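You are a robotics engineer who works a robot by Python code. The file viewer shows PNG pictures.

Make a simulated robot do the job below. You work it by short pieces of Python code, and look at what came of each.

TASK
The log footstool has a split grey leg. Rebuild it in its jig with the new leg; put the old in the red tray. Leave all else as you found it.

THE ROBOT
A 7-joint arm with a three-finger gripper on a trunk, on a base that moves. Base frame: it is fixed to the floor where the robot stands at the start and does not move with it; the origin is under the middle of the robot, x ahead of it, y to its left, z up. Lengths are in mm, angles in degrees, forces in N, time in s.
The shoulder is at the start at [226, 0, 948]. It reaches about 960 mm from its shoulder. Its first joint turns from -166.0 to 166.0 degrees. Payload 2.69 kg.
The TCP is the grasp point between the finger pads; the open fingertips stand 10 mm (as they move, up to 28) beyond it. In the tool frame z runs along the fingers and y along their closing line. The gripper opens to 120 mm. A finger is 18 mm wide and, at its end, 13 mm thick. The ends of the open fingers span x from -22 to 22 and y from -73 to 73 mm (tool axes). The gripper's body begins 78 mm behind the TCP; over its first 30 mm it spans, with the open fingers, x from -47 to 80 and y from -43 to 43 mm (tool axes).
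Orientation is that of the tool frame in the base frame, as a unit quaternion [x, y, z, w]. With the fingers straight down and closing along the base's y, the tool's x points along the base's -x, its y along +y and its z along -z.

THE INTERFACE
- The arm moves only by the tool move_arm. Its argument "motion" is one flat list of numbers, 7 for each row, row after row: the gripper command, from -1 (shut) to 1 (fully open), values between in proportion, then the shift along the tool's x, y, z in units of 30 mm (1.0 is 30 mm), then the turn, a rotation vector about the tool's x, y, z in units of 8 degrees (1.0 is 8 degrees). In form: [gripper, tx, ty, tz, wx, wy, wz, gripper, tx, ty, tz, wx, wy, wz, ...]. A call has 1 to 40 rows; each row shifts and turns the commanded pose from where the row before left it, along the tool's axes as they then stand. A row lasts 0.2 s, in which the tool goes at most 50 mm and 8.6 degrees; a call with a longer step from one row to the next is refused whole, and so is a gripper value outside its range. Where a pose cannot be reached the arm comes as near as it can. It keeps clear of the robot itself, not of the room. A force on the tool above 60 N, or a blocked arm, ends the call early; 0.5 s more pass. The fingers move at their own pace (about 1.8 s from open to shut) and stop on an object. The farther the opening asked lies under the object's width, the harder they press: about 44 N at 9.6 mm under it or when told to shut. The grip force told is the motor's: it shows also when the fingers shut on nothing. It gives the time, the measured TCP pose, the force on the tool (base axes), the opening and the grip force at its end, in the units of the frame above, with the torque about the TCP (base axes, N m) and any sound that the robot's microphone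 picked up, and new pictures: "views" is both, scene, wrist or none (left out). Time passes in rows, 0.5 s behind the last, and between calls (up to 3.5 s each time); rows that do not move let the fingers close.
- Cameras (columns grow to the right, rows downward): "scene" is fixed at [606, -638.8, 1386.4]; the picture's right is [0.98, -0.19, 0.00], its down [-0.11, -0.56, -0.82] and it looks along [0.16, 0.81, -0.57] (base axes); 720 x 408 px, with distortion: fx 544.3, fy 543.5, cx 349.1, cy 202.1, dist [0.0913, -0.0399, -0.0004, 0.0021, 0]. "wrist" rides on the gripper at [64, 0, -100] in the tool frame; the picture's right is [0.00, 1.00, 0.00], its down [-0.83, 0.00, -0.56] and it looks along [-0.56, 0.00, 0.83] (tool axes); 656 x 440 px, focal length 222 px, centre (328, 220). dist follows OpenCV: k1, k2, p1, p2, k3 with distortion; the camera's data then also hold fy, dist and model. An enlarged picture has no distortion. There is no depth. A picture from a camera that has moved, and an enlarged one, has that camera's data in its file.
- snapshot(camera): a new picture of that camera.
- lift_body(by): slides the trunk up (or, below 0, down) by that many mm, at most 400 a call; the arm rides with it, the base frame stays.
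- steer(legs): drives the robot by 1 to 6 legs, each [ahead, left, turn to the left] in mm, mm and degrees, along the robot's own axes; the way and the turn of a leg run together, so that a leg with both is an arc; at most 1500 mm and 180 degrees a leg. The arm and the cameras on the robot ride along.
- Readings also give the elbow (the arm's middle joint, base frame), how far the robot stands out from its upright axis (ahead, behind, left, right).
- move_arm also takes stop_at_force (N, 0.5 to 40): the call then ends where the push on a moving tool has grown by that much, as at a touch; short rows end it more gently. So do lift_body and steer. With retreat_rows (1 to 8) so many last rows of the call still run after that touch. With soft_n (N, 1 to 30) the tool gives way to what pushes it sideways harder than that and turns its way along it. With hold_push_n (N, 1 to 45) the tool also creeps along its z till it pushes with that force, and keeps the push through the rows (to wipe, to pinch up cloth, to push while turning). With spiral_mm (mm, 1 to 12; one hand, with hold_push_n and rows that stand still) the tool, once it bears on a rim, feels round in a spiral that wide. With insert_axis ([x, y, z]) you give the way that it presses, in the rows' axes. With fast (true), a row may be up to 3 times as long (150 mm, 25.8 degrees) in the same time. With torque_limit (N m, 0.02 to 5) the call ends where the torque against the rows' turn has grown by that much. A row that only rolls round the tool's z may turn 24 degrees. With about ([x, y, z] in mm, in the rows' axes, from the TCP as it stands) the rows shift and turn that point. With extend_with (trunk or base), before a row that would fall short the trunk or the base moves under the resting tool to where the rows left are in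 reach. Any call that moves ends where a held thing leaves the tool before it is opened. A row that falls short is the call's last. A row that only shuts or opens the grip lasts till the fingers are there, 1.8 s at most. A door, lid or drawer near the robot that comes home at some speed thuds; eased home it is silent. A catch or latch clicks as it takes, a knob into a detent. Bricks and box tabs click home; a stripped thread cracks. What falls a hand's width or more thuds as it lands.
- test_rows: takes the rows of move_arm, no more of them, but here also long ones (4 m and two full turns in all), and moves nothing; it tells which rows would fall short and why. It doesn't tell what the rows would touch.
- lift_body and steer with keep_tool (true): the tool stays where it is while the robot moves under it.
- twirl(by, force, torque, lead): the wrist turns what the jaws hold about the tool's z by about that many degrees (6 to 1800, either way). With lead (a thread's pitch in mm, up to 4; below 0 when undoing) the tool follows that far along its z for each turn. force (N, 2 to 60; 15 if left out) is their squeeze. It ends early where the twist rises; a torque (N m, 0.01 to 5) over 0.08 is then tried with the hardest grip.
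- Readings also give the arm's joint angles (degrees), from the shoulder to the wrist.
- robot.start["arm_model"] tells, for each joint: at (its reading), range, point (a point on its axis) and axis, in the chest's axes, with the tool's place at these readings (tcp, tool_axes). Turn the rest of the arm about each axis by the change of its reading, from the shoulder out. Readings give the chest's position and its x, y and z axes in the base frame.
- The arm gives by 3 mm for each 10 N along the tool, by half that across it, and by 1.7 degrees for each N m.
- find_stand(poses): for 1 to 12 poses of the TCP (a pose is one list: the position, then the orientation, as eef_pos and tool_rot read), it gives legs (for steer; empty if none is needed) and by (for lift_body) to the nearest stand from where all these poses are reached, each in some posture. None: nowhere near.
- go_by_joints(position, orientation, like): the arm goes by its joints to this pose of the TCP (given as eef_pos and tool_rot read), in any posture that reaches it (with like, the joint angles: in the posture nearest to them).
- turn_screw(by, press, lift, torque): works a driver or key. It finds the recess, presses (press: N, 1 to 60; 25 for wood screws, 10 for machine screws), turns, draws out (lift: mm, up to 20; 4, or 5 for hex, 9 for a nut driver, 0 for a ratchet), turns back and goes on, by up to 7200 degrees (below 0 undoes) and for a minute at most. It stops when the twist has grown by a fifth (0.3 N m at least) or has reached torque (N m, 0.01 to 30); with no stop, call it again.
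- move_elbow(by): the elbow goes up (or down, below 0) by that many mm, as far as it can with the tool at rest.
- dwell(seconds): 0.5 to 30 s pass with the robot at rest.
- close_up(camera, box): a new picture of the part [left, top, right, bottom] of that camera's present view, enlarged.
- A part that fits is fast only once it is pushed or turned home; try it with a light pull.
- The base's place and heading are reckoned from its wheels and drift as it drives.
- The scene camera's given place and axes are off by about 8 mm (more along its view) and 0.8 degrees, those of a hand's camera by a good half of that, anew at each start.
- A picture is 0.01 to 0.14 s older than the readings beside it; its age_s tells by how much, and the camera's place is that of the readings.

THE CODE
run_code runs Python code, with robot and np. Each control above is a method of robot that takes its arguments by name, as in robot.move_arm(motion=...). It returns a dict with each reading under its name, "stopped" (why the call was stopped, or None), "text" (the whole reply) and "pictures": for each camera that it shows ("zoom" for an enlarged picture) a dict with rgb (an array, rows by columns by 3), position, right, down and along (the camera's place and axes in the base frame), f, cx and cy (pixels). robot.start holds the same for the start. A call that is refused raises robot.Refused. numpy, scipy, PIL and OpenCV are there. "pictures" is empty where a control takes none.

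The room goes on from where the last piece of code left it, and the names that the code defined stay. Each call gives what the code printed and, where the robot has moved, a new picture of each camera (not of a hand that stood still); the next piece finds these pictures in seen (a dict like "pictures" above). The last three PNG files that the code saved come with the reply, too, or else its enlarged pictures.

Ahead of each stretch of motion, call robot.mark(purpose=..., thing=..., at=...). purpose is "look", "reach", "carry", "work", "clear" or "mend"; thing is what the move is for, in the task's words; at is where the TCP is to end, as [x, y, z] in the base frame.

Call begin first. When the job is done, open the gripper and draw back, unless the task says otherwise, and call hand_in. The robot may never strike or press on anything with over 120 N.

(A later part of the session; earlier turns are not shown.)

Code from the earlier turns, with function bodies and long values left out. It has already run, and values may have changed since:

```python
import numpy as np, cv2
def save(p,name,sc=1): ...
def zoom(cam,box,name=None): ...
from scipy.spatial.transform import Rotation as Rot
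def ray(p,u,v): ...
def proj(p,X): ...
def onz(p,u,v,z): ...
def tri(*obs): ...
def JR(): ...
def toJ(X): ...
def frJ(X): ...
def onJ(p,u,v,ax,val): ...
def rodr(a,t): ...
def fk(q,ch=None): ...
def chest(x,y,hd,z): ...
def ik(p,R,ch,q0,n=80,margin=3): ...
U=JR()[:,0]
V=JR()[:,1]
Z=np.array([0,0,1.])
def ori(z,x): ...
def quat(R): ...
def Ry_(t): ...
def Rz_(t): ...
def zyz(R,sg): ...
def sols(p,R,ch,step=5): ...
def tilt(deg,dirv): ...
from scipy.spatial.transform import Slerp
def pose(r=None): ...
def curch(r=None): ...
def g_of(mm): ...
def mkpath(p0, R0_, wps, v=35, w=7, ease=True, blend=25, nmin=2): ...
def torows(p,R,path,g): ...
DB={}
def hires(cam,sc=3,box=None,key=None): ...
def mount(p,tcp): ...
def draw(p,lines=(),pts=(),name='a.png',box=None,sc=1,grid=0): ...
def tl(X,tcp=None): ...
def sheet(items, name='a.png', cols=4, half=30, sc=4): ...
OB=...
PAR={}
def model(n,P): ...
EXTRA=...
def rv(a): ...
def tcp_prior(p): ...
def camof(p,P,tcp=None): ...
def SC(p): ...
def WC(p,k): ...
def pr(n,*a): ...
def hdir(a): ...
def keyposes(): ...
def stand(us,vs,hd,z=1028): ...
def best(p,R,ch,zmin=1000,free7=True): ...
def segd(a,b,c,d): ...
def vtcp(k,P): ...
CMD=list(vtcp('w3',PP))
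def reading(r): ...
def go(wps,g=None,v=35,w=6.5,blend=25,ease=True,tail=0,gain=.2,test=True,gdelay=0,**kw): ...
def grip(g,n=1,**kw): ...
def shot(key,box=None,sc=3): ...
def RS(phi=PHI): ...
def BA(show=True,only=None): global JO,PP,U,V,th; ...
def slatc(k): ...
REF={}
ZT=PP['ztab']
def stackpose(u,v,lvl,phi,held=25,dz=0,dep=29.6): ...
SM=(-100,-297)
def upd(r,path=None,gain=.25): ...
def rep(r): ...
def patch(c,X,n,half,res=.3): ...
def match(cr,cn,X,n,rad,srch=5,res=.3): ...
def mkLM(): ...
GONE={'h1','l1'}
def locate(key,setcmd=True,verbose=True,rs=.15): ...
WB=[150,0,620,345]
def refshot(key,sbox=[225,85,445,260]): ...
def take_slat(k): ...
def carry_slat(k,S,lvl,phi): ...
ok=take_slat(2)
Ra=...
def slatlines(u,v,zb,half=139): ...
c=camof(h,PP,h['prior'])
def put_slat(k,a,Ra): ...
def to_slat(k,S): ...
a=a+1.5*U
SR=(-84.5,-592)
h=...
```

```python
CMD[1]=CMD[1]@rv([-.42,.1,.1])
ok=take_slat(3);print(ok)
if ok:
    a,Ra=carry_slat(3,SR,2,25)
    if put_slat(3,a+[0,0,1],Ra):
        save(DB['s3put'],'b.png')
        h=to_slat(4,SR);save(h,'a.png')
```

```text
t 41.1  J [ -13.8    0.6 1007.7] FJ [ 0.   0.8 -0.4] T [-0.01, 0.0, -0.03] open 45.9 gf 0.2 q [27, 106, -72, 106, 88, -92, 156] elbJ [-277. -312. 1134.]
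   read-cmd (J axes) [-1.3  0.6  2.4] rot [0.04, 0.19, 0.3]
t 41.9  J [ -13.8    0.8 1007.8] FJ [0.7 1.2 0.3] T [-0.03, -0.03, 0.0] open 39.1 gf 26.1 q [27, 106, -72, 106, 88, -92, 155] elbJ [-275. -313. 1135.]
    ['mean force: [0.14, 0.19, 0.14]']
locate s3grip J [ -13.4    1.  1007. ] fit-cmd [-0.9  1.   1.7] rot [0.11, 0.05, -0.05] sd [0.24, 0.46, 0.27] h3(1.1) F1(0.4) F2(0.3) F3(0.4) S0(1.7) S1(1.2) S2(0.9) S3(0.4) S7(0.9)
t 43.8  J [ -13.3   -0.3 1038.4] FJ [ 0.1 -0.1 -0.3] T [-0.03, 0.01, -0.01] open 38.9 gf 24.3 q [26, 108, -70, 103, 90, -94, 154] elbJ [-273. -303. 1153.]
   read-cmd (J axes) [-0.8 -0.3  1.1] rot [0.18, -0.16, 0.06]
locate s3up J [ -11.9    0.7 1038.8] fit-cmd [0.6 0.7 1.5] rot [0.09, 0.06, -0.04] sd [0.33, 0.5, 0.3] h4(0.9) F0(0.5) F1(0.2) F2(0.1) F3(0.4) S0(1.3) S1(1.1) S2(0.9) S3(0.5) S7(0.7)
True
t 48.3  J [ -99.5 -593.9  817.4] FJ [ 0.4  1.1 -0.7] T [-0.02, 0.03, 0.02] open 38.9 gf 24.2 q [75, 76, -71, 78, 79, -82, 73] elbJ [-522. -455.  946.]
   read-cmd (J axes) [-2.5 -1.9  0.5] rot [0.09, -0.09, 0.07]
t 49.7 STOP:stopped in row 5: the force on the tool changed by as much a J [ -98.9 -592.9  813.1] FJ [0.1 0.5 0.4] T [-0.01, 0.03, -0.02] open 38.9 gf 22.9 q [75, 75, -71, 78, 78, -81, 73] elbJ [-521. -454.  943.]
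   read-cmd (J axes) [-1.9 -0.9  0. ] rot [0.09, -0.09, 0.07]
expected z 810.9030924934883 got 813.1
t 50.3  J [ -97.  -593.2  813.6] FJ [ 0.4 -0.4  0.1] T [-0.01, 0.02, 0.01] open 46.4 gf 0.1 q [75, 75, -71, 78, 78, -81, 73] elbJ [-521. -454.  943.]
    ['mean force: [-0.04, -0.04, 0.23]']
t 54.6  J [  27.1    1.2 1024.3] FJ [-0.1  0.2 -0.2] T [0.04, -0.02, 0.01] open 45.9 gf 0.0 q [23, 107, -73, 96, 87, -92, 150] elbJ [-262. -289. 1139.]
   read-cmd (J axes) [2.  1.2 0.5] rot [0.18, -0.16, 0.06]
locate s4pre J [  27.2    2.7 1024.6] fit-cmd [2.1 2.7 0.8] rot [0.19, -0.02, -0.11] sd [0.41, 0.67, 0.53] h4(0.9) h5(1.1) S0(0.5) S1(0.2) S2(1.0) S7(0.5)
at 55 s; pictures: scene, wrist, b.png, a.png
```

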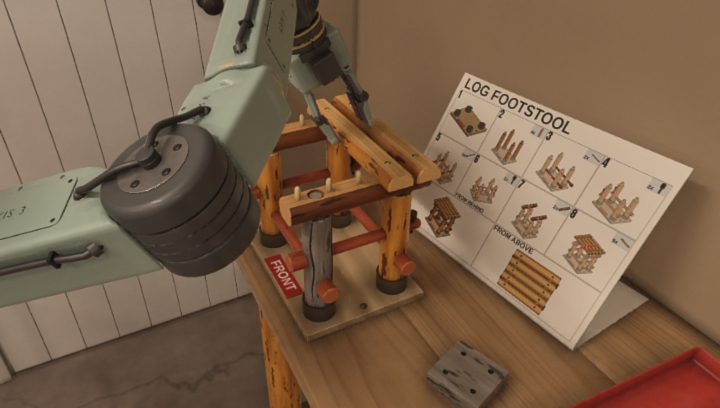

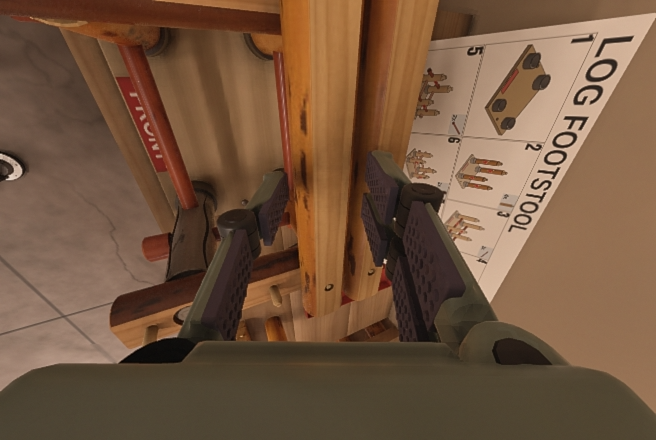

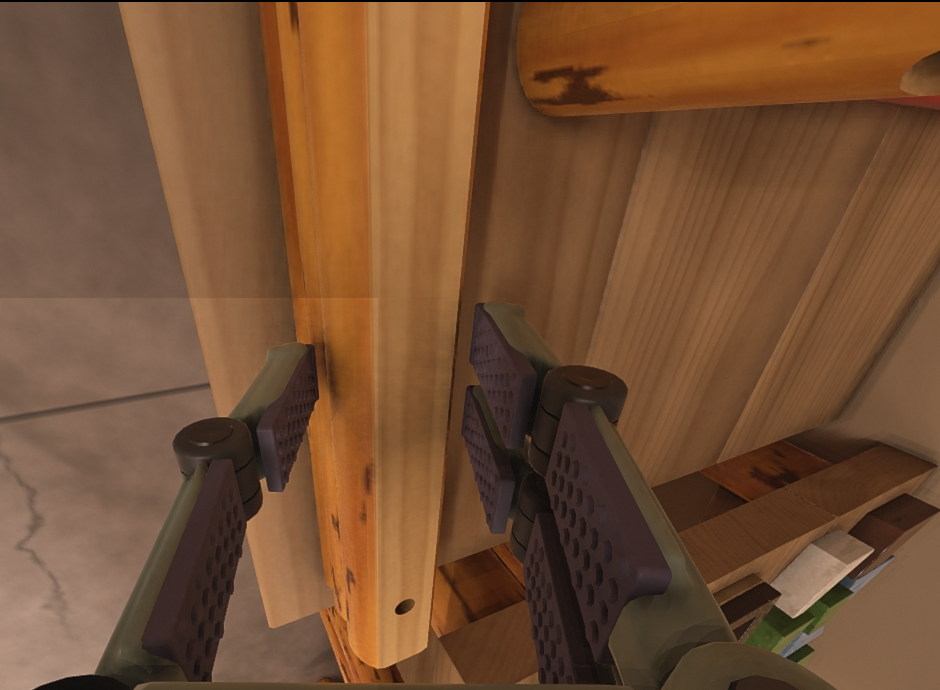

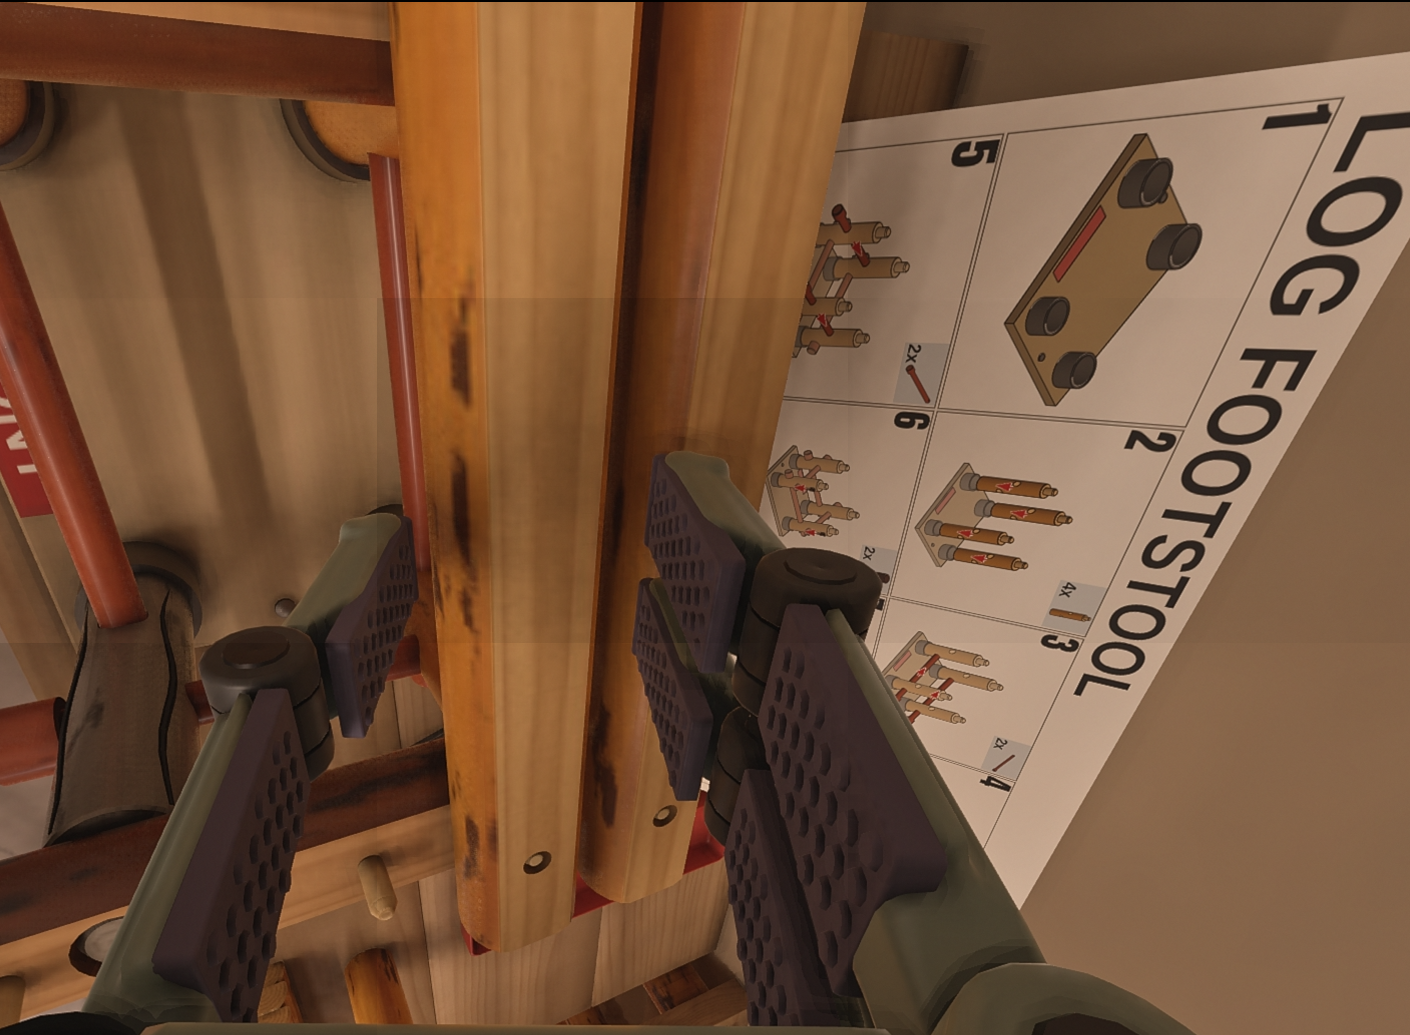

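```python
import inspect
def timing(Lt,v):
    up=[.3,.7];dn=[.75,.45,.2,.06]
    if Lt<2.4*v: 
        sp=np.array([.4,.85,1,.7,.3,.08]) if Lt>30 else np.array([.6,1,.6,.15]);return sp
    n=int(np.ceil(Lt/v-sum(up)-sum(dn)));return np.array(up+[1]*max(n,0)+dn)
def mkpath(p0,R0_,wps,v=35,w=7,ease=True,blend=25,nmin=2):
    P=[p0]+[np.array(a,float) for a,b in wps];Rs=[R0_]+[b for a,b in wps];dp=[];dq=[]
    for i in range(len(P)-1):
        ang=np.degrees(Rot.from_matrix(Rs[i].T@Rs[i+1]).magnitude());L=max(np.linalg.norm(P[i+1]-P[i]),ang*v/w,1e-3)
        n=max(int(np.ceil(L)),1);t=np.arange(n)/n
        dp.append(P[i]+np.outer(t,P[i+1]-P[i]));dq.append(Slerp([0,1],Rot.from_matrix([Rs[i],Rs[i+1]]))(t).as_quat())
    dp=np.vstack(dp+[P[-1]]);dq=np.vstack(dq+[Rot.from_matrix(Rs[-1]).as_quat()])
    for i in range(1,len(dq)):
        if dq[i]@dq[i-1]<0:dq[i]*=-1
    N=len(dp)
    if blend>0 and len(wps)>1:
        X=np.c_[dp,dq];Y=X.copy()
        for i in range(N):
            k=min(blend,i,N-1-i);Y[i]=X[i-k:i+k+1].mean(0)
        dp,dq=Y[:,:3],Y[:,3:]
    Lt=N-1
    if ease and v>12: sp=timing(Lt,v)
    elif ease: n=int(np.ceil(Lt/v))+1;sp=np.ones(n);sp[0]=.6;sp[-1]=.4
    else: sp=np.ones(max(int(np.ceil(Lt/v)),1))
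    s=np.cumsum(sp)/sp.sum()*Lt;idx=np.arange(N)
    pp=np.stack([np.interp(s,idx,dp[:,k]) for k in range(3)],1);qq=np.stack([np.interp(s,idx,dq[:,k]) for k in range(4)],1)
    return [(a,Rot.from_quat(b).as_matrix()) for a,b in zip(pp,qq)]
CMD[0]=DB['s4pre']['fit'][0]+[0,0,1.2]-.5*U
ok=take_slat(4);print(ok)
if ok:
    a,Ra=carry_slat(4,SM,0,15)
    if put_slat(4,a,Ra):
        save(DB['s4put'],'b.png')
        h=to_slat(5,SM);save(h,'a.png')
```

```text
t 56.0  J [  32.6   -3.4 1002.6] FJ [-0.4 -0.3 -0.2] T [0.03, -0.01, 0.01] open 45.9 gf 0.1 q [23, 105, -74, 97, 85, -91, 150] elbJ [-259. -294. 1124.]
   read-cmd (J axes) [-1.1 -3.4 -2.7] rot [0.09, -0.09, 0.07]
t 56.8  J [  32.9   -3.5 1003. ] FJ [0.8 0.2 0.5] T [0.0, 0.01, 0.04] open 40.0 gf 27.0 q [23, 105, -74, 97, 85, -91, 150] elbJ [-259. -294. 1124.]
    ['mean force: [0.73, 0.18, 0.72]']
locate s4grip J [  33.6   -0.7 1003.6] fit-cmd [-0.1 -0.7 -1.7] rot [0.11, 0.0, -0.07] sd [0.5, 0.63, 0.48] h5(0.1) S0(0.3) S1(0.2) S2(0.9) S7(0.2)
t 58.5  J [  30.2   -2.8 1035.8] FJ [ 0.7 -0.2 -0.3] T [0.0, 0.0, 0.03] open 40.0 gf 26.6 q [22, 107, -72, 95, 88, -93, 148] elbJ [-262. -286. 1144.]
   read-cmd (J axes) [-3.6 -2.8 -1.5] rot [0.09, -0.09, 0.07]
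locate s4up J [  33.3   -0.7 1036. ] fit-cmd [-0.4 -0.7 -1.3] rot [0.25, -0.02, -0.05] sd [0.53, 0.66, 0.63] h5(0.4) S0(1.0) S1(0.6) S2(0.4) S7(0.4)
True
t 62.7  J [-111.  -299.   778.6] FJ [-0.1  0.6 -1.2] T [0.02, -0.01, -0.01] open 40.0 gf 26.8 q [71, 77, -85, 119, 73, -87, 120] elbJ [-492. -454.  952.]
   read-cmd (J axes) [-3.3 -2.  -3.4] rot [0.32, -0.04, 0.01]
t 64.1 STOP:stopped in row 5: the force on the tool changed by as much a J [-110.6 -299.8  774.7] FJ [ 0.5  0.2 -0.3] T [-0.02, 0.07, -0.01] open 40.0 gf 26.9 q [71, 77, -86, 119, 73, -87, 120] elbJ [-493. -452.  946.]
   read-cmd (J axes) [-2.9 -2.8  0. ] rot [0.32, -0.04, 0.01]
expected z 775.03765526172 got 774.7
t 64.7  J [-108.9 -300.2  774.8] FJ [ 0.5 -0.6  2.4] T [-0.02, 0.03, 0.0] open 45.9 gf 0.0 q [70, 77, -86, 119, 73, -87, 120] elbJ [-496. -450.  944.]
    ['mean force: [0.26, 0.44, 0.9]']
t 68.6  J [  70.    -1.6 1023.6] FJ [-0.6 -0.8 -0.2] T [-0.01, 0.01, 0.0] open 46.4 gf 0.0 q [19, 105, -74, 88, 84, -92, 144] elbJ [-245. -272. 1128.]
   read-cmd (J axes) [-1.3 -1.6 -0.2] rot [0.22, -0.33, 0.11]
locate s5pre J [  71.1   -1.1 1023.1] fit-cmd [-0.2 -1.1 -0.6] rot [0.25, -0.08, -0.06] sd [0.38, 0.59, 0.48] h5(0.4) S0(1.3) S1(0.6) S7(0.7) S8(2.5)
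at 69 s; pictures: scene, wrist, b.png, a.png
```

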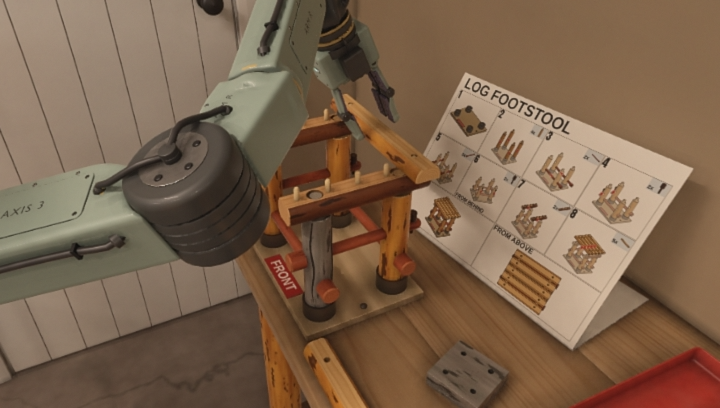

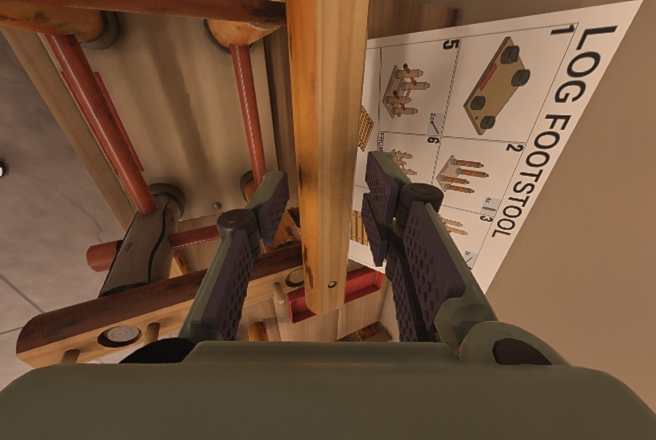

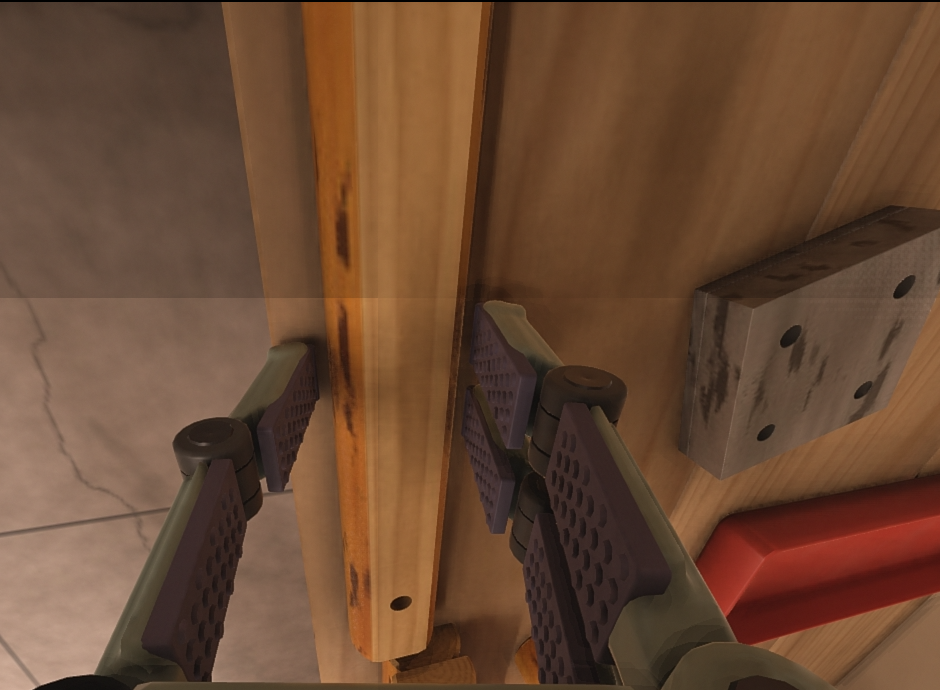

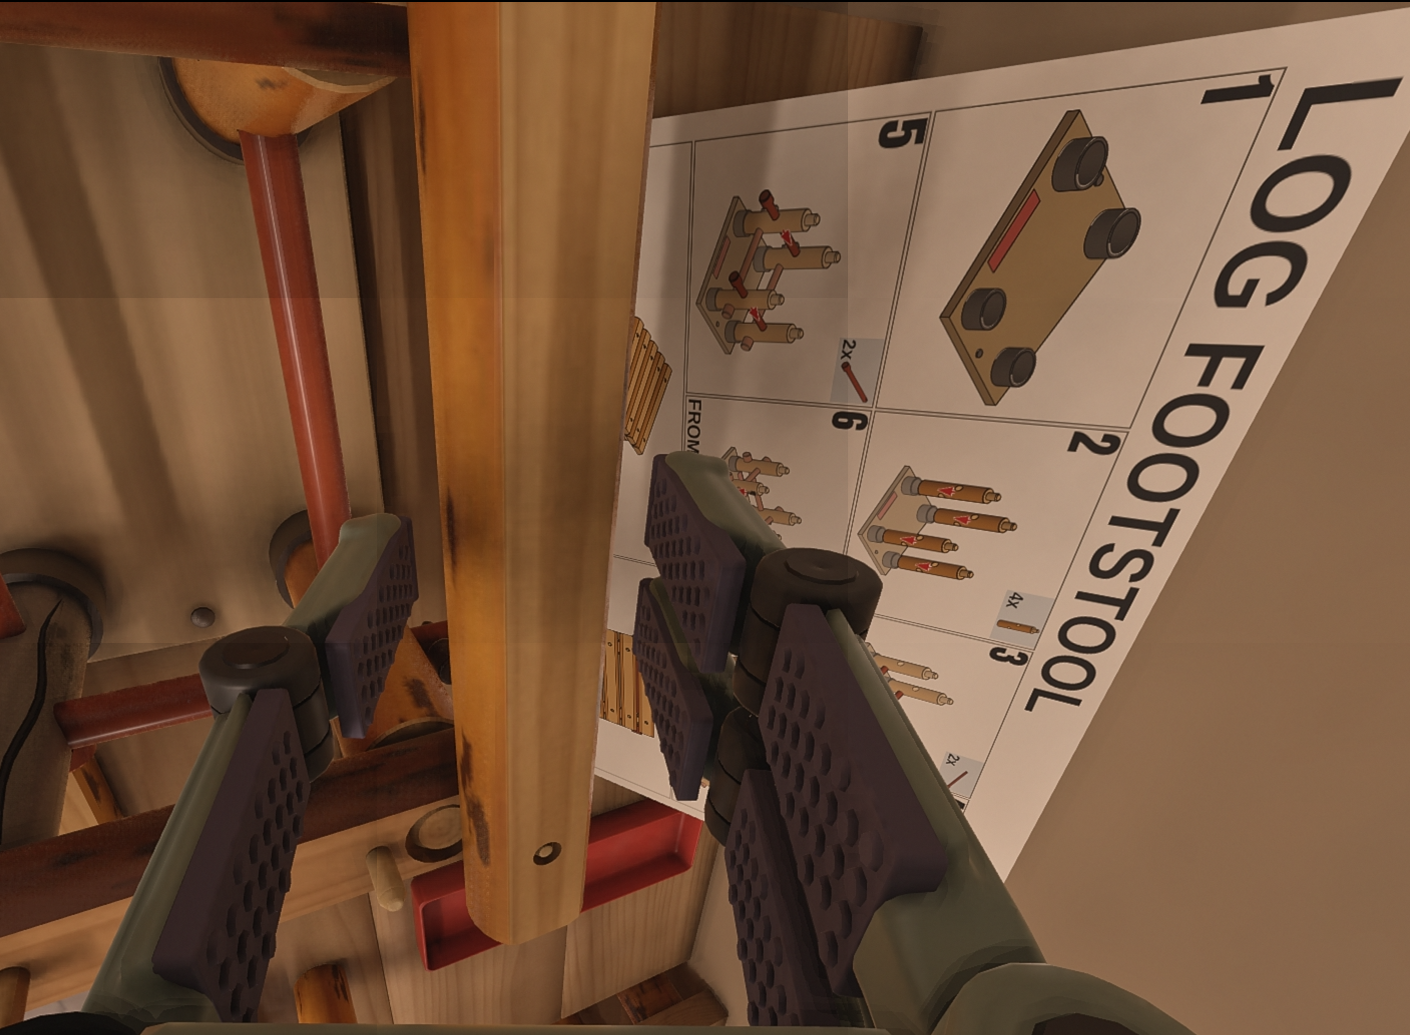

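```python
zz=zoom('scene',[290,325,390,405],'a.png')
q=SC(zz);draw(q,slatlines(-101,-299,ZT,139),[frJ([-101,-299+100.4,ZT+20])],name='a.png')
```

```text
at 69 s; pictures: a.png
```

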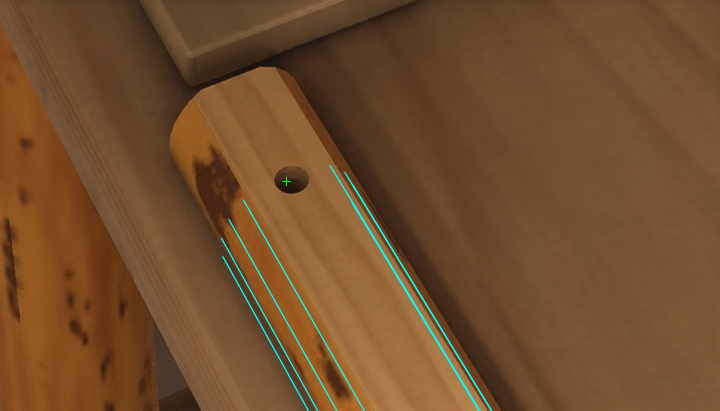

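```python
CMD[0]=DB['s5pre']['fit'][0]+[0,0,.3];CMD[1]=CMD[1]@rv([.2,-.05,0])
ok=take_slat(5);print(ok)
if ok:
    SM=(-99.5,-298)
    a,Ra=carry_slat(5,SM,1,25)
    if put_slat(5,a+[0,0,1],Ra):
        save(DB['s5put'],'b.png')
        Rb=ori(-Z,-U);pre=frJ([0,-100.4,1030])
        robot.mark(purpose='reach',thing='right bearer',at=pre.tolist())
        r=go([(CMD[0]-50*Ra[:,2],Ra),(frJ([-110,-280,980]),ori(tilt(18,U),hdir(115))),(frJ([-40,-150,1065]),ori(tilt(4,U),hdir(168))),(pre+[0,0,20],Rb),(pre,Rb)],g=g_of(56),gdelay=2,v=42,blend=35,gain=0)
        h=shot('bpre',[60,0,620,345]);locate('bpre',False);save(h,'a.png');s=hires('scene',3,[225,85,445,260],'bpreS');save(s,'c.png',2)
```

```text
t 70.0  J [  79.    -1.8 1005.6] FJ [-0.2  0.2 -0.1] T [-0.01, 0.01, -0.05] open 46.4 gf 0.1 q [18, 103, -75, 87, 82, -91, 144] elbJ [-239. -269. 1118.]
   read-cmd (J axes) [-1.  -1.8  0.3] rot [0.22, -0.33, 0.11]
t 70.8  J [  79.    -1.9 1005.6] FJ [ 1.2 -0.3  0.1] T [-0.01, -0.01, 0.0] open 40.0 gf 27.3 q [18, 103, -75, 87, 82, -90, 144] elbJ [-241. -271. 1115.]
    ['mean force: [0.01, -0.34, -0.05]']
locate s5grip J [  80.    -0.1 1004.8] fit-cmd [ 0.  -0.1 -0.5] rot [0.01, 0.14, 0.07] sd [0.33, 0.58, 0.41] h5(0.1) S0(0.3) S1(0.3) S2(0.3) S7(0.1)
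t 72.5  J [  78.2   -3.  1037.8] FJ [-0.5 -0.2 -0.4] T [-0.01, 0.02, -0.01] open 40.0 gf 26.6 q [17, 106, -74, 84, 85, -92, 142] elbJ [-244. -263. 1131.]
   read-cmd (J axes) [-1.7 -3.   0.5] rot [-0.03, 0.1, 0.28]
locate s5up J [  79.3    0.3 1037.2] fit-cmd [-0.6  0.3 -0.1] rot [0.02, 0.12, 0.04] sd [1.07, 0.72, 0.88] S0(0.1) S1(0.3) S7(0.3)
True
t 76.6  J [-114.2 -300.3  795.9] FJ [-0.1 -0.2 -0.8] T [0.01, 0.01, -0.04] open 39.5 gf 25.7 q [77, 72, -84, 126, 67, -83, 120] elbJ [-535. -450.  924.]
   read-cmd (J axes) [-2.1 -2.3 -1. ] rot [0.04, 0.19, 0.3]
t 78.1 STOP:stopped in row 5: the force on the tool changed by as much a J [-112.9 -300.9  790. ] FJ [-0.6 -0.1  0.4] T [-0.01, -0.02, 0.01] open 39.5 gf 25.8 q [77, 72, -84, 126, 66, -83, 120] elbJ [-535. -445.  916.]
   read-cmd (J axes) [-0.9 -2.9  0. ] rot [0.04, 0.19, 0.3]
expected z 790.9030924934883 got 790.0
t 78.6  J [-112.9 -300.9  789.9] FJ [-0.2 -0.2  0.4] T [0.01, 0.0, 0.0] open 46.0 gf 0.0 q [77, 72, -84, 126, 66, -83, 120] elbJ [-535. -445.  916.]
    ['mean force: [-0.23, -0.32, -0.22]']
t 83.0  J [  -1.8 -102.7 1031.2] FJ [ 0.1 -0.2 -0.4] T [-0.02, 0.0, 0.02] open 56.0 gf 0.1 q [26, 107, -73, 80, 105, -109, 42] elbJ [-274. -307. 1140.]
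   read-cmd (J axes) [-1.8 -2.3  1.2] rot [-0.02, 0.11, -0.16]
locate bpre J [   0.1 -101.5 1030.4] fit-cmd [ 0.1 -1.1  0.4] rot [-0.04, -0.01, -0.24] sd [0.72, 0.7, 0.38] F0(0.2) F1(0.1) F2(0.1) F3(0.4) bA(0.3) bB(0.1) bC(0.2) bD(0.1)
at 83 s; pictures: scene, wrist, b.png, a.png, c.png
```

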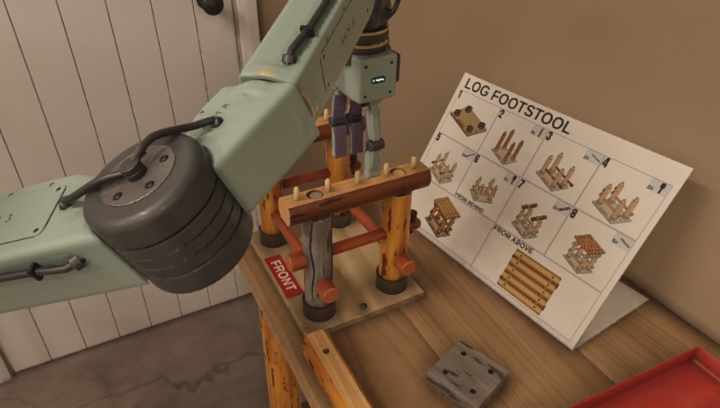

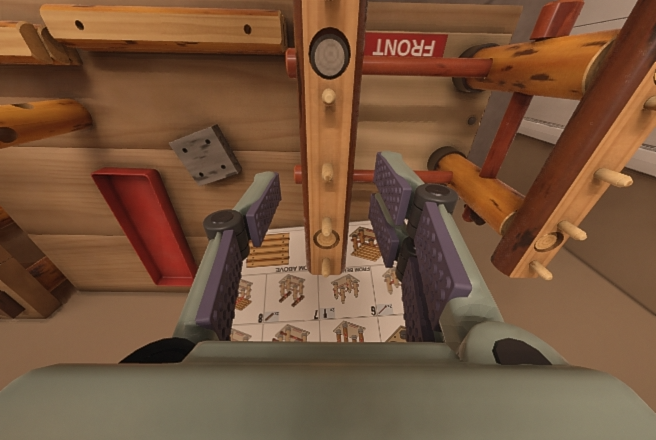

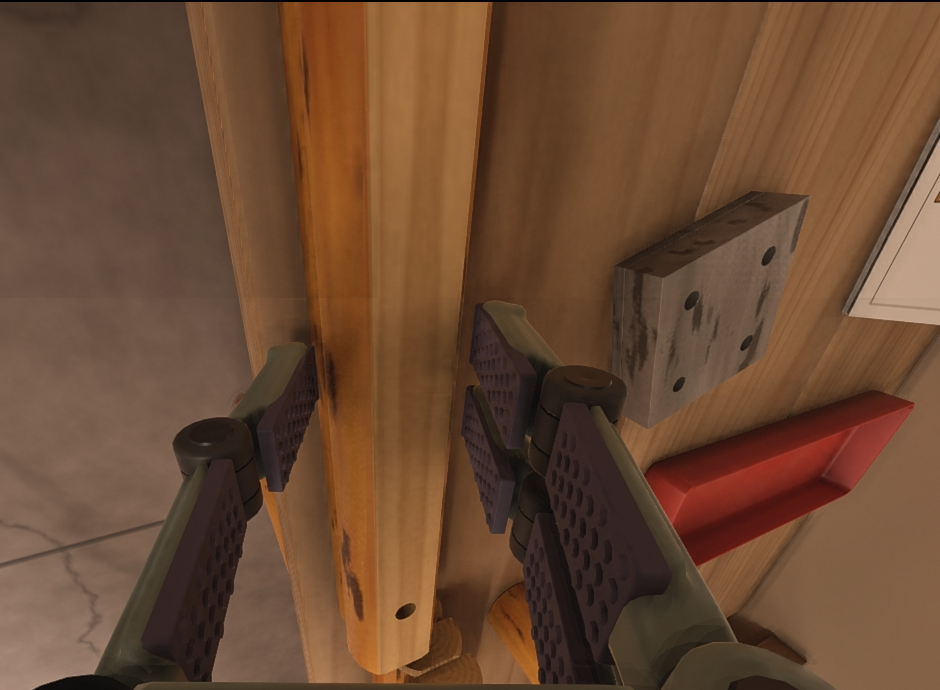

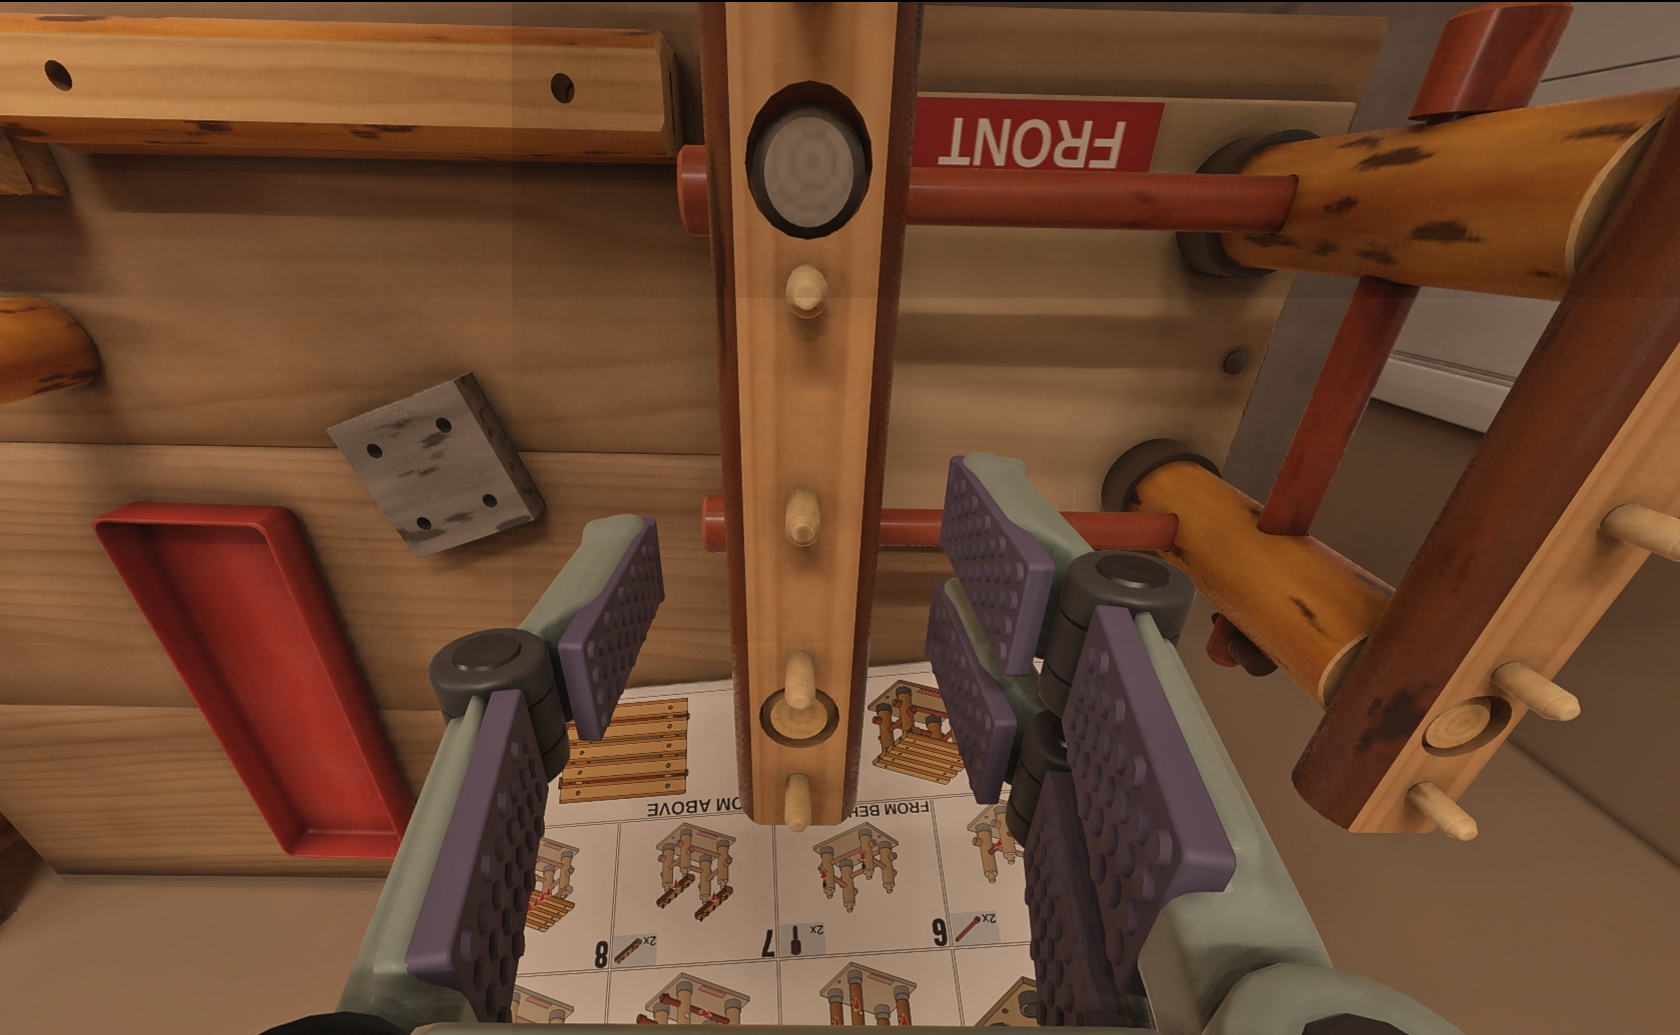

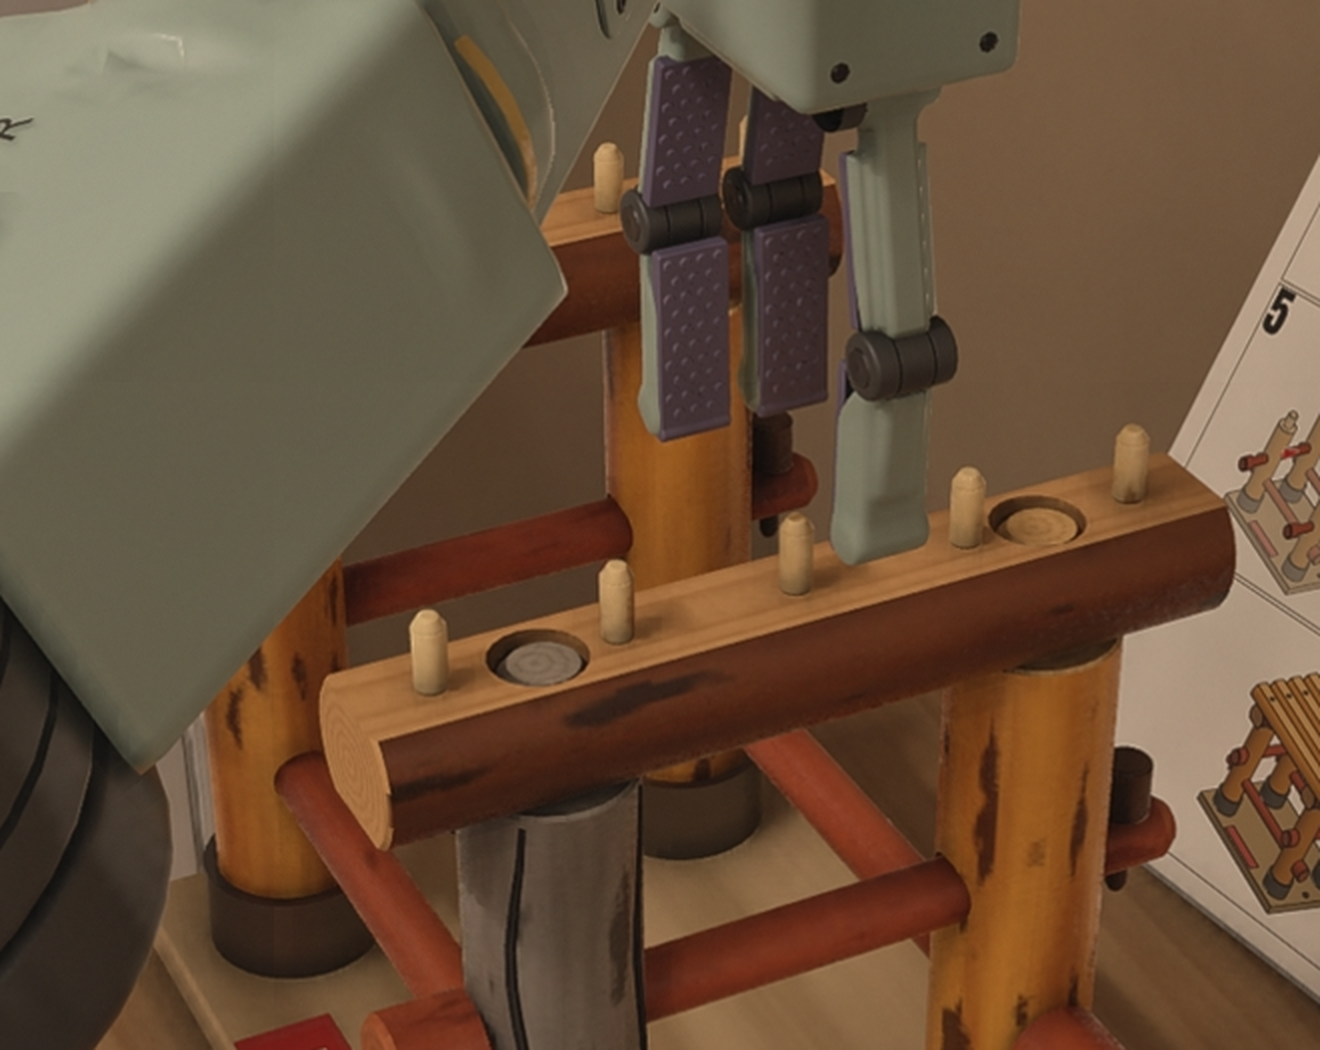

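```python
OB['bpre']=dict(bC=(444,426),bA=(490,501),bD=(375,451),bB=(424,524),f1=(1164,103),jFL=(1355,103),scL=(1236,362),tFL=(1388,17),pR2=(806,292),pR3=(802,535),pR4=(799,699),pR5=(797,822),pL4=(1568,708),pL5=(1467,830),mF=(808,161),mR=(799,715))
OB['bpreS']={k:(a/2-.25,b/2-.25) for k,(a,b) in dict(pR1=(428,616),pR2=(616,565),pR3=(796,518),pR4=(967,472),pR5=(1132,429),pL4=(608,147),mF=(538,657),mR=(1037,520)).items()}
PAR.update(zp=(992,5),zb=(974,5),lu=(67,3),pdu=(0,.5),pdv=(0,.5))
for k in range(1,6):
    EXTRA['pR%d'%k]=lambda P,k=k:[(k-3)*P['pitch']+P['pdu'],-P['hv']+P['pdv'],P['zp']];EXTRA['pL%d'%k]=lambda P,k=k:[(k-3)*P['pitch'],P['hv'],P['zp']]
EXTRA['mF']=lambda P:[-P['lu']+P['pdu'],-P['hv']+P['pdv'],P['zb']];EXTRA['mR']=lambda P:[P['lu']+P['pdu'],-P['hv']+P['pdv'],P['zb']]
sheet([(DB[k],*v,n) for k in('bpre','bpreS') for n,v in OB[k].items()],cols=6,half=25)
BA()
```

```text
m0=59.36(0.30) m1=0.39(0.26) m2=-99.08(0.84) m3=0.22(0.08) m4=0.39(0.09) m5=-0.61(0.10) s0=615.96(1.88) s1=-643.57(1.90) s2=1387.30(1.53) s3=-0.01(0.08) s4=0.09(0.14) s5=-0.36(0.09) jx=726.90(0.62) jy=84.14(0.63) jt=16.11(0.14) ztab=739.07(1.37) jh=14.65(0.87) ju=104.48(0.44) jv=139.74(0.50) zt=994.15(0.82) pitch=45.98(0.15) hv=100.41(0.31) ty=60.78(0.30) tz=9.41(0.73) tw=9.08(0.14) scv=125.50(0.50) sch=1.60(0.54) fu0=-102.96(0.38) fu1=-73.66(0.40) fv=55.21(0.21) tu=-134.49(0.66) tv=149.76(0.92) bAu=79.39(0.60) bAv=-278.33(0.85) bBu=93.96(0.63) bBv=-320.05(0.95) bCu=37.82(0.54) bCv=-292.77(0.87) bDu=52.22(0.58) bDv=-334.58(0.97) bh=23.21(0.99) tv2=-758.02(3.89) nlt_0=5.73(3.04) nlt_1=-506.70(5.40) nlt_2=951.94(2.91) ex=-0.07(0.95) ey=2.40(1.00) et=0.06(0.15) ty50=25.48(0.18) tz50=27.04(0.73) zp=992.80(0.84) zb=974.12(0.90) lu=66.25(0.25) pdu=-0.94(0.28) pdv=0.02(0.33) bprep0=0.63(0.57) bprep1=0.62(0.59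) bprep2=0.75(0.48) bprep3=-0.07(0.09) bprep4=0.07(0.09) bprep5=-0.02(0.08)
w2 {'jFL': (1.9, -1.6)} [-0.54, 0.2, -0.09, 0.05, -0.03, -0.04]
w1 {'jFL': (-2.1, -0.7)} [0.11, 0.06, -0.4, -0.08, 0.05, -0.03]
s2 {'jFRb': (-1.6, 2.1), 'f2': (2.4, -0.2), 'f4': (-3.5, 1.2)} [0.0, 0.0, 0.0, 0.0, 0.0, 0.0]
w0 {'jFL': (-3.0, 6.2)} [0.41, -0.22, 0.38, 0.06, -0.06, -0.03]
w3 {} [-0.47, -0.15, -0.35, 0.08, -0.08, 0.04]
w4 {} [-0.2, -0.45, -0.24, 0.01, 0.04, 0.02]
bpre {'pR3': (0.3, -4.5), 'pL4': (-1.2, 2.3)} [0.63, 0.62, 0.75, -0.07, 0.07, -0.02]
bpreS {} [0.0, 0.0, 0.0, 0.0, 0.0, 0.0]
tool {3: (-1.9, 2.5), 5: (-0.5, 2.9), 6: (2.0, 0.9)} [0.0, 0.0, 0.0, 0.0, 0.0, 0.0]
tool50 {5: (0.3, -3.5), 6: (3.7, -3.3), 7: (-2.2, 0.7)} [0.0, 0.0, 0.0, 0.0, 0.0, 0.0]
at 83 s; pictures: a.png
```

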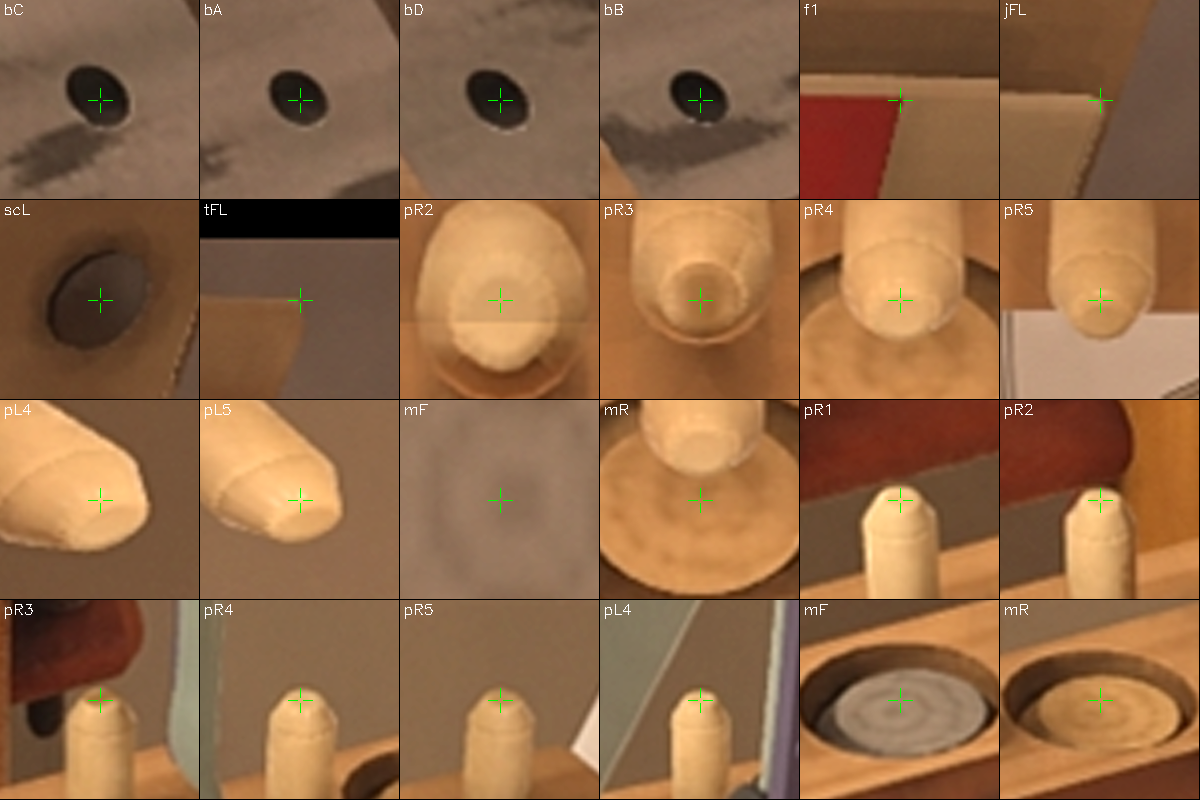

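```python
OB['bpre'].update(pR2=(806.5,295),pR3=(802.3,534),pR4=(799,702),pR5=(797,825),pL4=(1570,711),pL5=(1468,834),bC=(443.3,425.2),bA=(489.5,500.5),bD=(374.3,451),bB=(423.5,523.2),scL=(1235.5,362),mF=(808.5,163))
for k in['pR1','pR2','pR3','pR4','pR5','pL4']:OB['bpreS'][k]=(OB['bpreS'][k][0],OB['bpreS'][k][1]-1)
OB['bpreS']['mF']=(OB['bpreS']['mF'][0]-.5,OB['bpreS']['mF'][1]-.3)
BA();mkLM();ZT=PP['ztab']
sb=SC(DB['bpreS']);cb=WC(DB['bpre'],'bpre')
print('tenonF',toJ(tri((sb,539/2+2,663/2),(cb,808,171))[0]),'tenonR',toJ(tri((sb,1038/2+1.5,527/2),(cb,799,716))[0]))
for a,b in[(325,676),(380,738),(321,715),(336,790),(372,843),(390,846),(392,790)]:print((a,b),onJ(sb,a/2,b/2,0,-113))
print('ends',onJ(sb,325/2,676/2,2,PP['zb']),onJ(sb,380/2,738/2,2,PP['zb']),onJ(cb,752,824,2,PP['zb']),onJ(cb,843,825,2,PP['zb']))
print('width',onJ(cb,716,300,2,960),onJ(cb,899,300,2,960),'mortise',onJ(cb,747,160,2,PP['zb']),onJ(cb,872,160,2,PP['zb']),'tenon',onJ(cb,763,171,2,972),onJ(cb,853,171,2,972),'peg',onJ(cb,785,288,2,988),onJ(cb,828,288,2,988))
print('shoulder',onJ(sb,530/2,816/2,1,-121),onJ(sb,1045/2,672/2,1,-121))
print('tcp',toJ(vtcp('bpre',PP)[0]),toJ(CMD[0]))
```

```text
m0=59.42(0.30) m1=0.42(0.25) m2=-98.98(0.84) m3=0.20(0.08) m4=0.38(0.09) m5=-0.61(0.10) s0=615.90(1.88) s1=-643.58(1.90) s2=1387.56(1.52) s3=-0.03(0.08) s4=0.10(0.14) s5=-0.34(0.09) jx=727.12(0.61) jy=84.12(0.62) jt=16.09(0.14) ztab=738.85(1.36) jh=14.69(0.87) ju=104.55(0.44) jv=139.72(0.50) zt=994.08(0.82) pitch=45.98(0.14) hv=100.43(0.31) ty=60.78(0.30) tz=9.49(0.72) tw=9.09(0.14) scv=125.34(0.50) sch=1.47(0.54) fu0=-103.03(0.38) fu1=-73.70(0.40) fv=55.21(0.21) tu=-134.59(0.65) tv=149.60(0.92) bAu=79.22(0.59) bAv=-278.47(0.84) bBu=93.75(0.63) bBv=-320.18(0.94) bCu=37.60(0.54) bCv=-292.93(0.87) bDu=52.19(0.58)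 bDv=-334.75(0.97) bh=23.45(0.99) tv2=-758.61(3.89) nlt_0=5.83(3.04) nlt_1=-507.13(5.40) nlt_2=951.79(2.91) ex=0.03(0.95) ey=2.44(0.99) et=0.06(0.15) ty50=25.48(0.18) tz50=27.12(0.72) zp=993.38(0.83) zb=973.94(0.90) lu=66.19(0.25) pdu=-0.94(0.28) pdv=0.12(0.33) bprep0=0.51(0.56) bprep1=0.55(0.58) bprep2=0.58(0.46) bprep3=-0.06(0.09) bprep4=0.04(0.09) bprep5=-0.05(0.09)
w2 {'jFL': (1.9, -1.4)} [-0.51, 0.21, -0.03, 0.05, -0.03, -0.03]
w1 {'jFL': (-2.1, -0.7)} [0.12, 0.04, -0.46, -0.09, 0.06, -0.04]
s2 {'jFRb': (-1.6, 2.2), 'f2': (2.4, -0.1), 'f4': (-3.4, 1.2)} [0.0, 0.0, 0.0, 0.0, 0.0, 0.0]
w0 {'jFL': (-2.9, 6.2)} [0.38, -0.22, 0.34, 0.06, -0.05, -0.03]
w3 {} [-0.48, -0.12, -0.24, 0.08, -0.08, 0.05]
w4 {} [-0.1, -0.41, -0.21, 0.01, 0.05, 0.03]
bpre {'pL4': (-1.4, 2.5)} [0.51, 0.55, 0.58, -0.06, 0.04, -0.05]
bpreS {} [0.0, 0.0, 0.0, 0.0, 0.0, 0.0]
tool {3: (-2.0, 2.6), 5: (-0.5, 2.9), 6: (2.1, 1.0)} [0.0, 0.0, 0.0, 0.0, 0.0, 0.0]
tool50 {5: (0.3, -3.5), 6: (3.6, -3.3), 7: (-2.4, 0.7)} [0.0, 0.0, 0.0, 0.0, 0.0, 0.0]
tenonF [ -66.  -100.3  971.9] tenonR [  66.8 -100.3  971.8]
(325, 676) [-113.   -85.7  973.8]
(380, 738) [-113.  -119.4  978. ]
(321, 715) [-113.   -80.6  959.9]
(336, 790) [-113.   -87.   942.8]
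(372, 843) [-113.  -109.1  942.5]
(390, 846) [-113.  -120.9  949.7]
(392, 790) [-113.  -124.7  967.5]
ends [-113.1  -86.   973.9] [-111.1 -114.   973.9] [ 111.9 -115.6  973.9] [111.9 -84.9 973.9]
width [ -42.7 -120.5  960. ] [-43.4 -79.2 960. ] mortise [ -67.4 -111.8  973.9] [-67.8 -88.3 973.9] tenon [ -65.9 -108.9  972. ] [-66.2 -91.6 972. ] peg [ -47.5 -104.3  988. ] [-47.7 -96.3 988. ]
shoulder [ -79.3 -121.   946.7] [  56.9 -121.   944.5]
tcp [   0.8 -101.1 1031.4] [   1.2 -100.2 1030. ]
at 83 s; pictures: none, as the robot has not moved
```

```python
DB['bpre']['fit']=vtcp('bpre',PP);CMD[0]=DB['bpre']['fit'][0].copy()
tg=frJ([-.7,-100.2,977.5]);Rb=ori(-Z,-U)
robot.mark(purpose='reach',thing='right bearer',at=tg.tolist())
r=go([(tg,Rb)],v=14,stop_at_force=6,gain=0)
if not r['stopped']:
    r=grip(g_of(33),1);REF['b']=(CMD[0].copy(),CMD[1].copy())
    h=shot('bgrip',[60,0,620,345]);locate('bgrip',False);hires('scene',3,[225,85,445,260],'bgripS')
    robot.mark(purpose='carry',thing='right bearer',at=(tg+[0,0,42]).tolist())
    r=go([(tg+[0,0,42],Rb)],v=8,stop_at_force=12,gain=0)
    h=shot('bup',[60,0,620,345]);locate('bup',False);s=hires('scene',3,[225,85,445,260],'bupS');save(s,'a.png',2)
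```

```text
t 85.7  J [  -2.  -102.9  975.4] FJ [0.4 0.4 0.2] T [-0.02, -0.01, 0.01] open 56.0 gf 0.1 q [29, 106, -79, 86, 105, -101, 44] elbJ [-277. -321. 1126.]
   read-cmd (J axes) [-1.3 -2.7 -2.1] rot [0.0, 0.0, -0.12]
t 87.1  J [  -2.6 -103.   976.1] FJ [ 0.5  0.9 -0.9] T [0.01, -0.01, 0.02] open 41.2 gf 25.9 q [29, 106, -79, 86, 105, -102, 44] elbJ [-277. -320. 1134.]
    ['mean force: [0.0, 0.29, 0.76]']
locate bgrip J [  -1.1 -100.7  974.9] fit-cmd [-0.4 -0.5 -2.6] rot [-0.08, 0.0, -0.24] sd [0.57, 0.61, 0.33] F0(0.2) F1(0.1) F2(0.0) F3(0.5) bA(0.5) bB(0.1) bC(0.2) bD(0.2)
t 89.4  J [  -2.7 -101.7 1017.3] FJ [ 0.1  0.2 -0.5] T [0.03, 0.0, 0.01] open 41.2 gf 26.1 q [28, 109, -77, 82, 108, -105, 42] elbJ [-280. -312. 1154.]
   read-cmd (J axes) [-2.  -1.5 -2.2] rot [0.0, 0.0, -0.12]
locate bup J [  -1.1 -100.1 1016.5] fit-cmd [-0.4  0.1 -3. ] rot [-0.06, -0.01, -0.24] sd [0.68, 0.72, 0.37] F0(0.1) F1(0.1) F2(0.2) bA(0.3) bB(0.2) bC(0.1) bD(0.1)
at 89 s; pictures: scene, wrist, a.png
```

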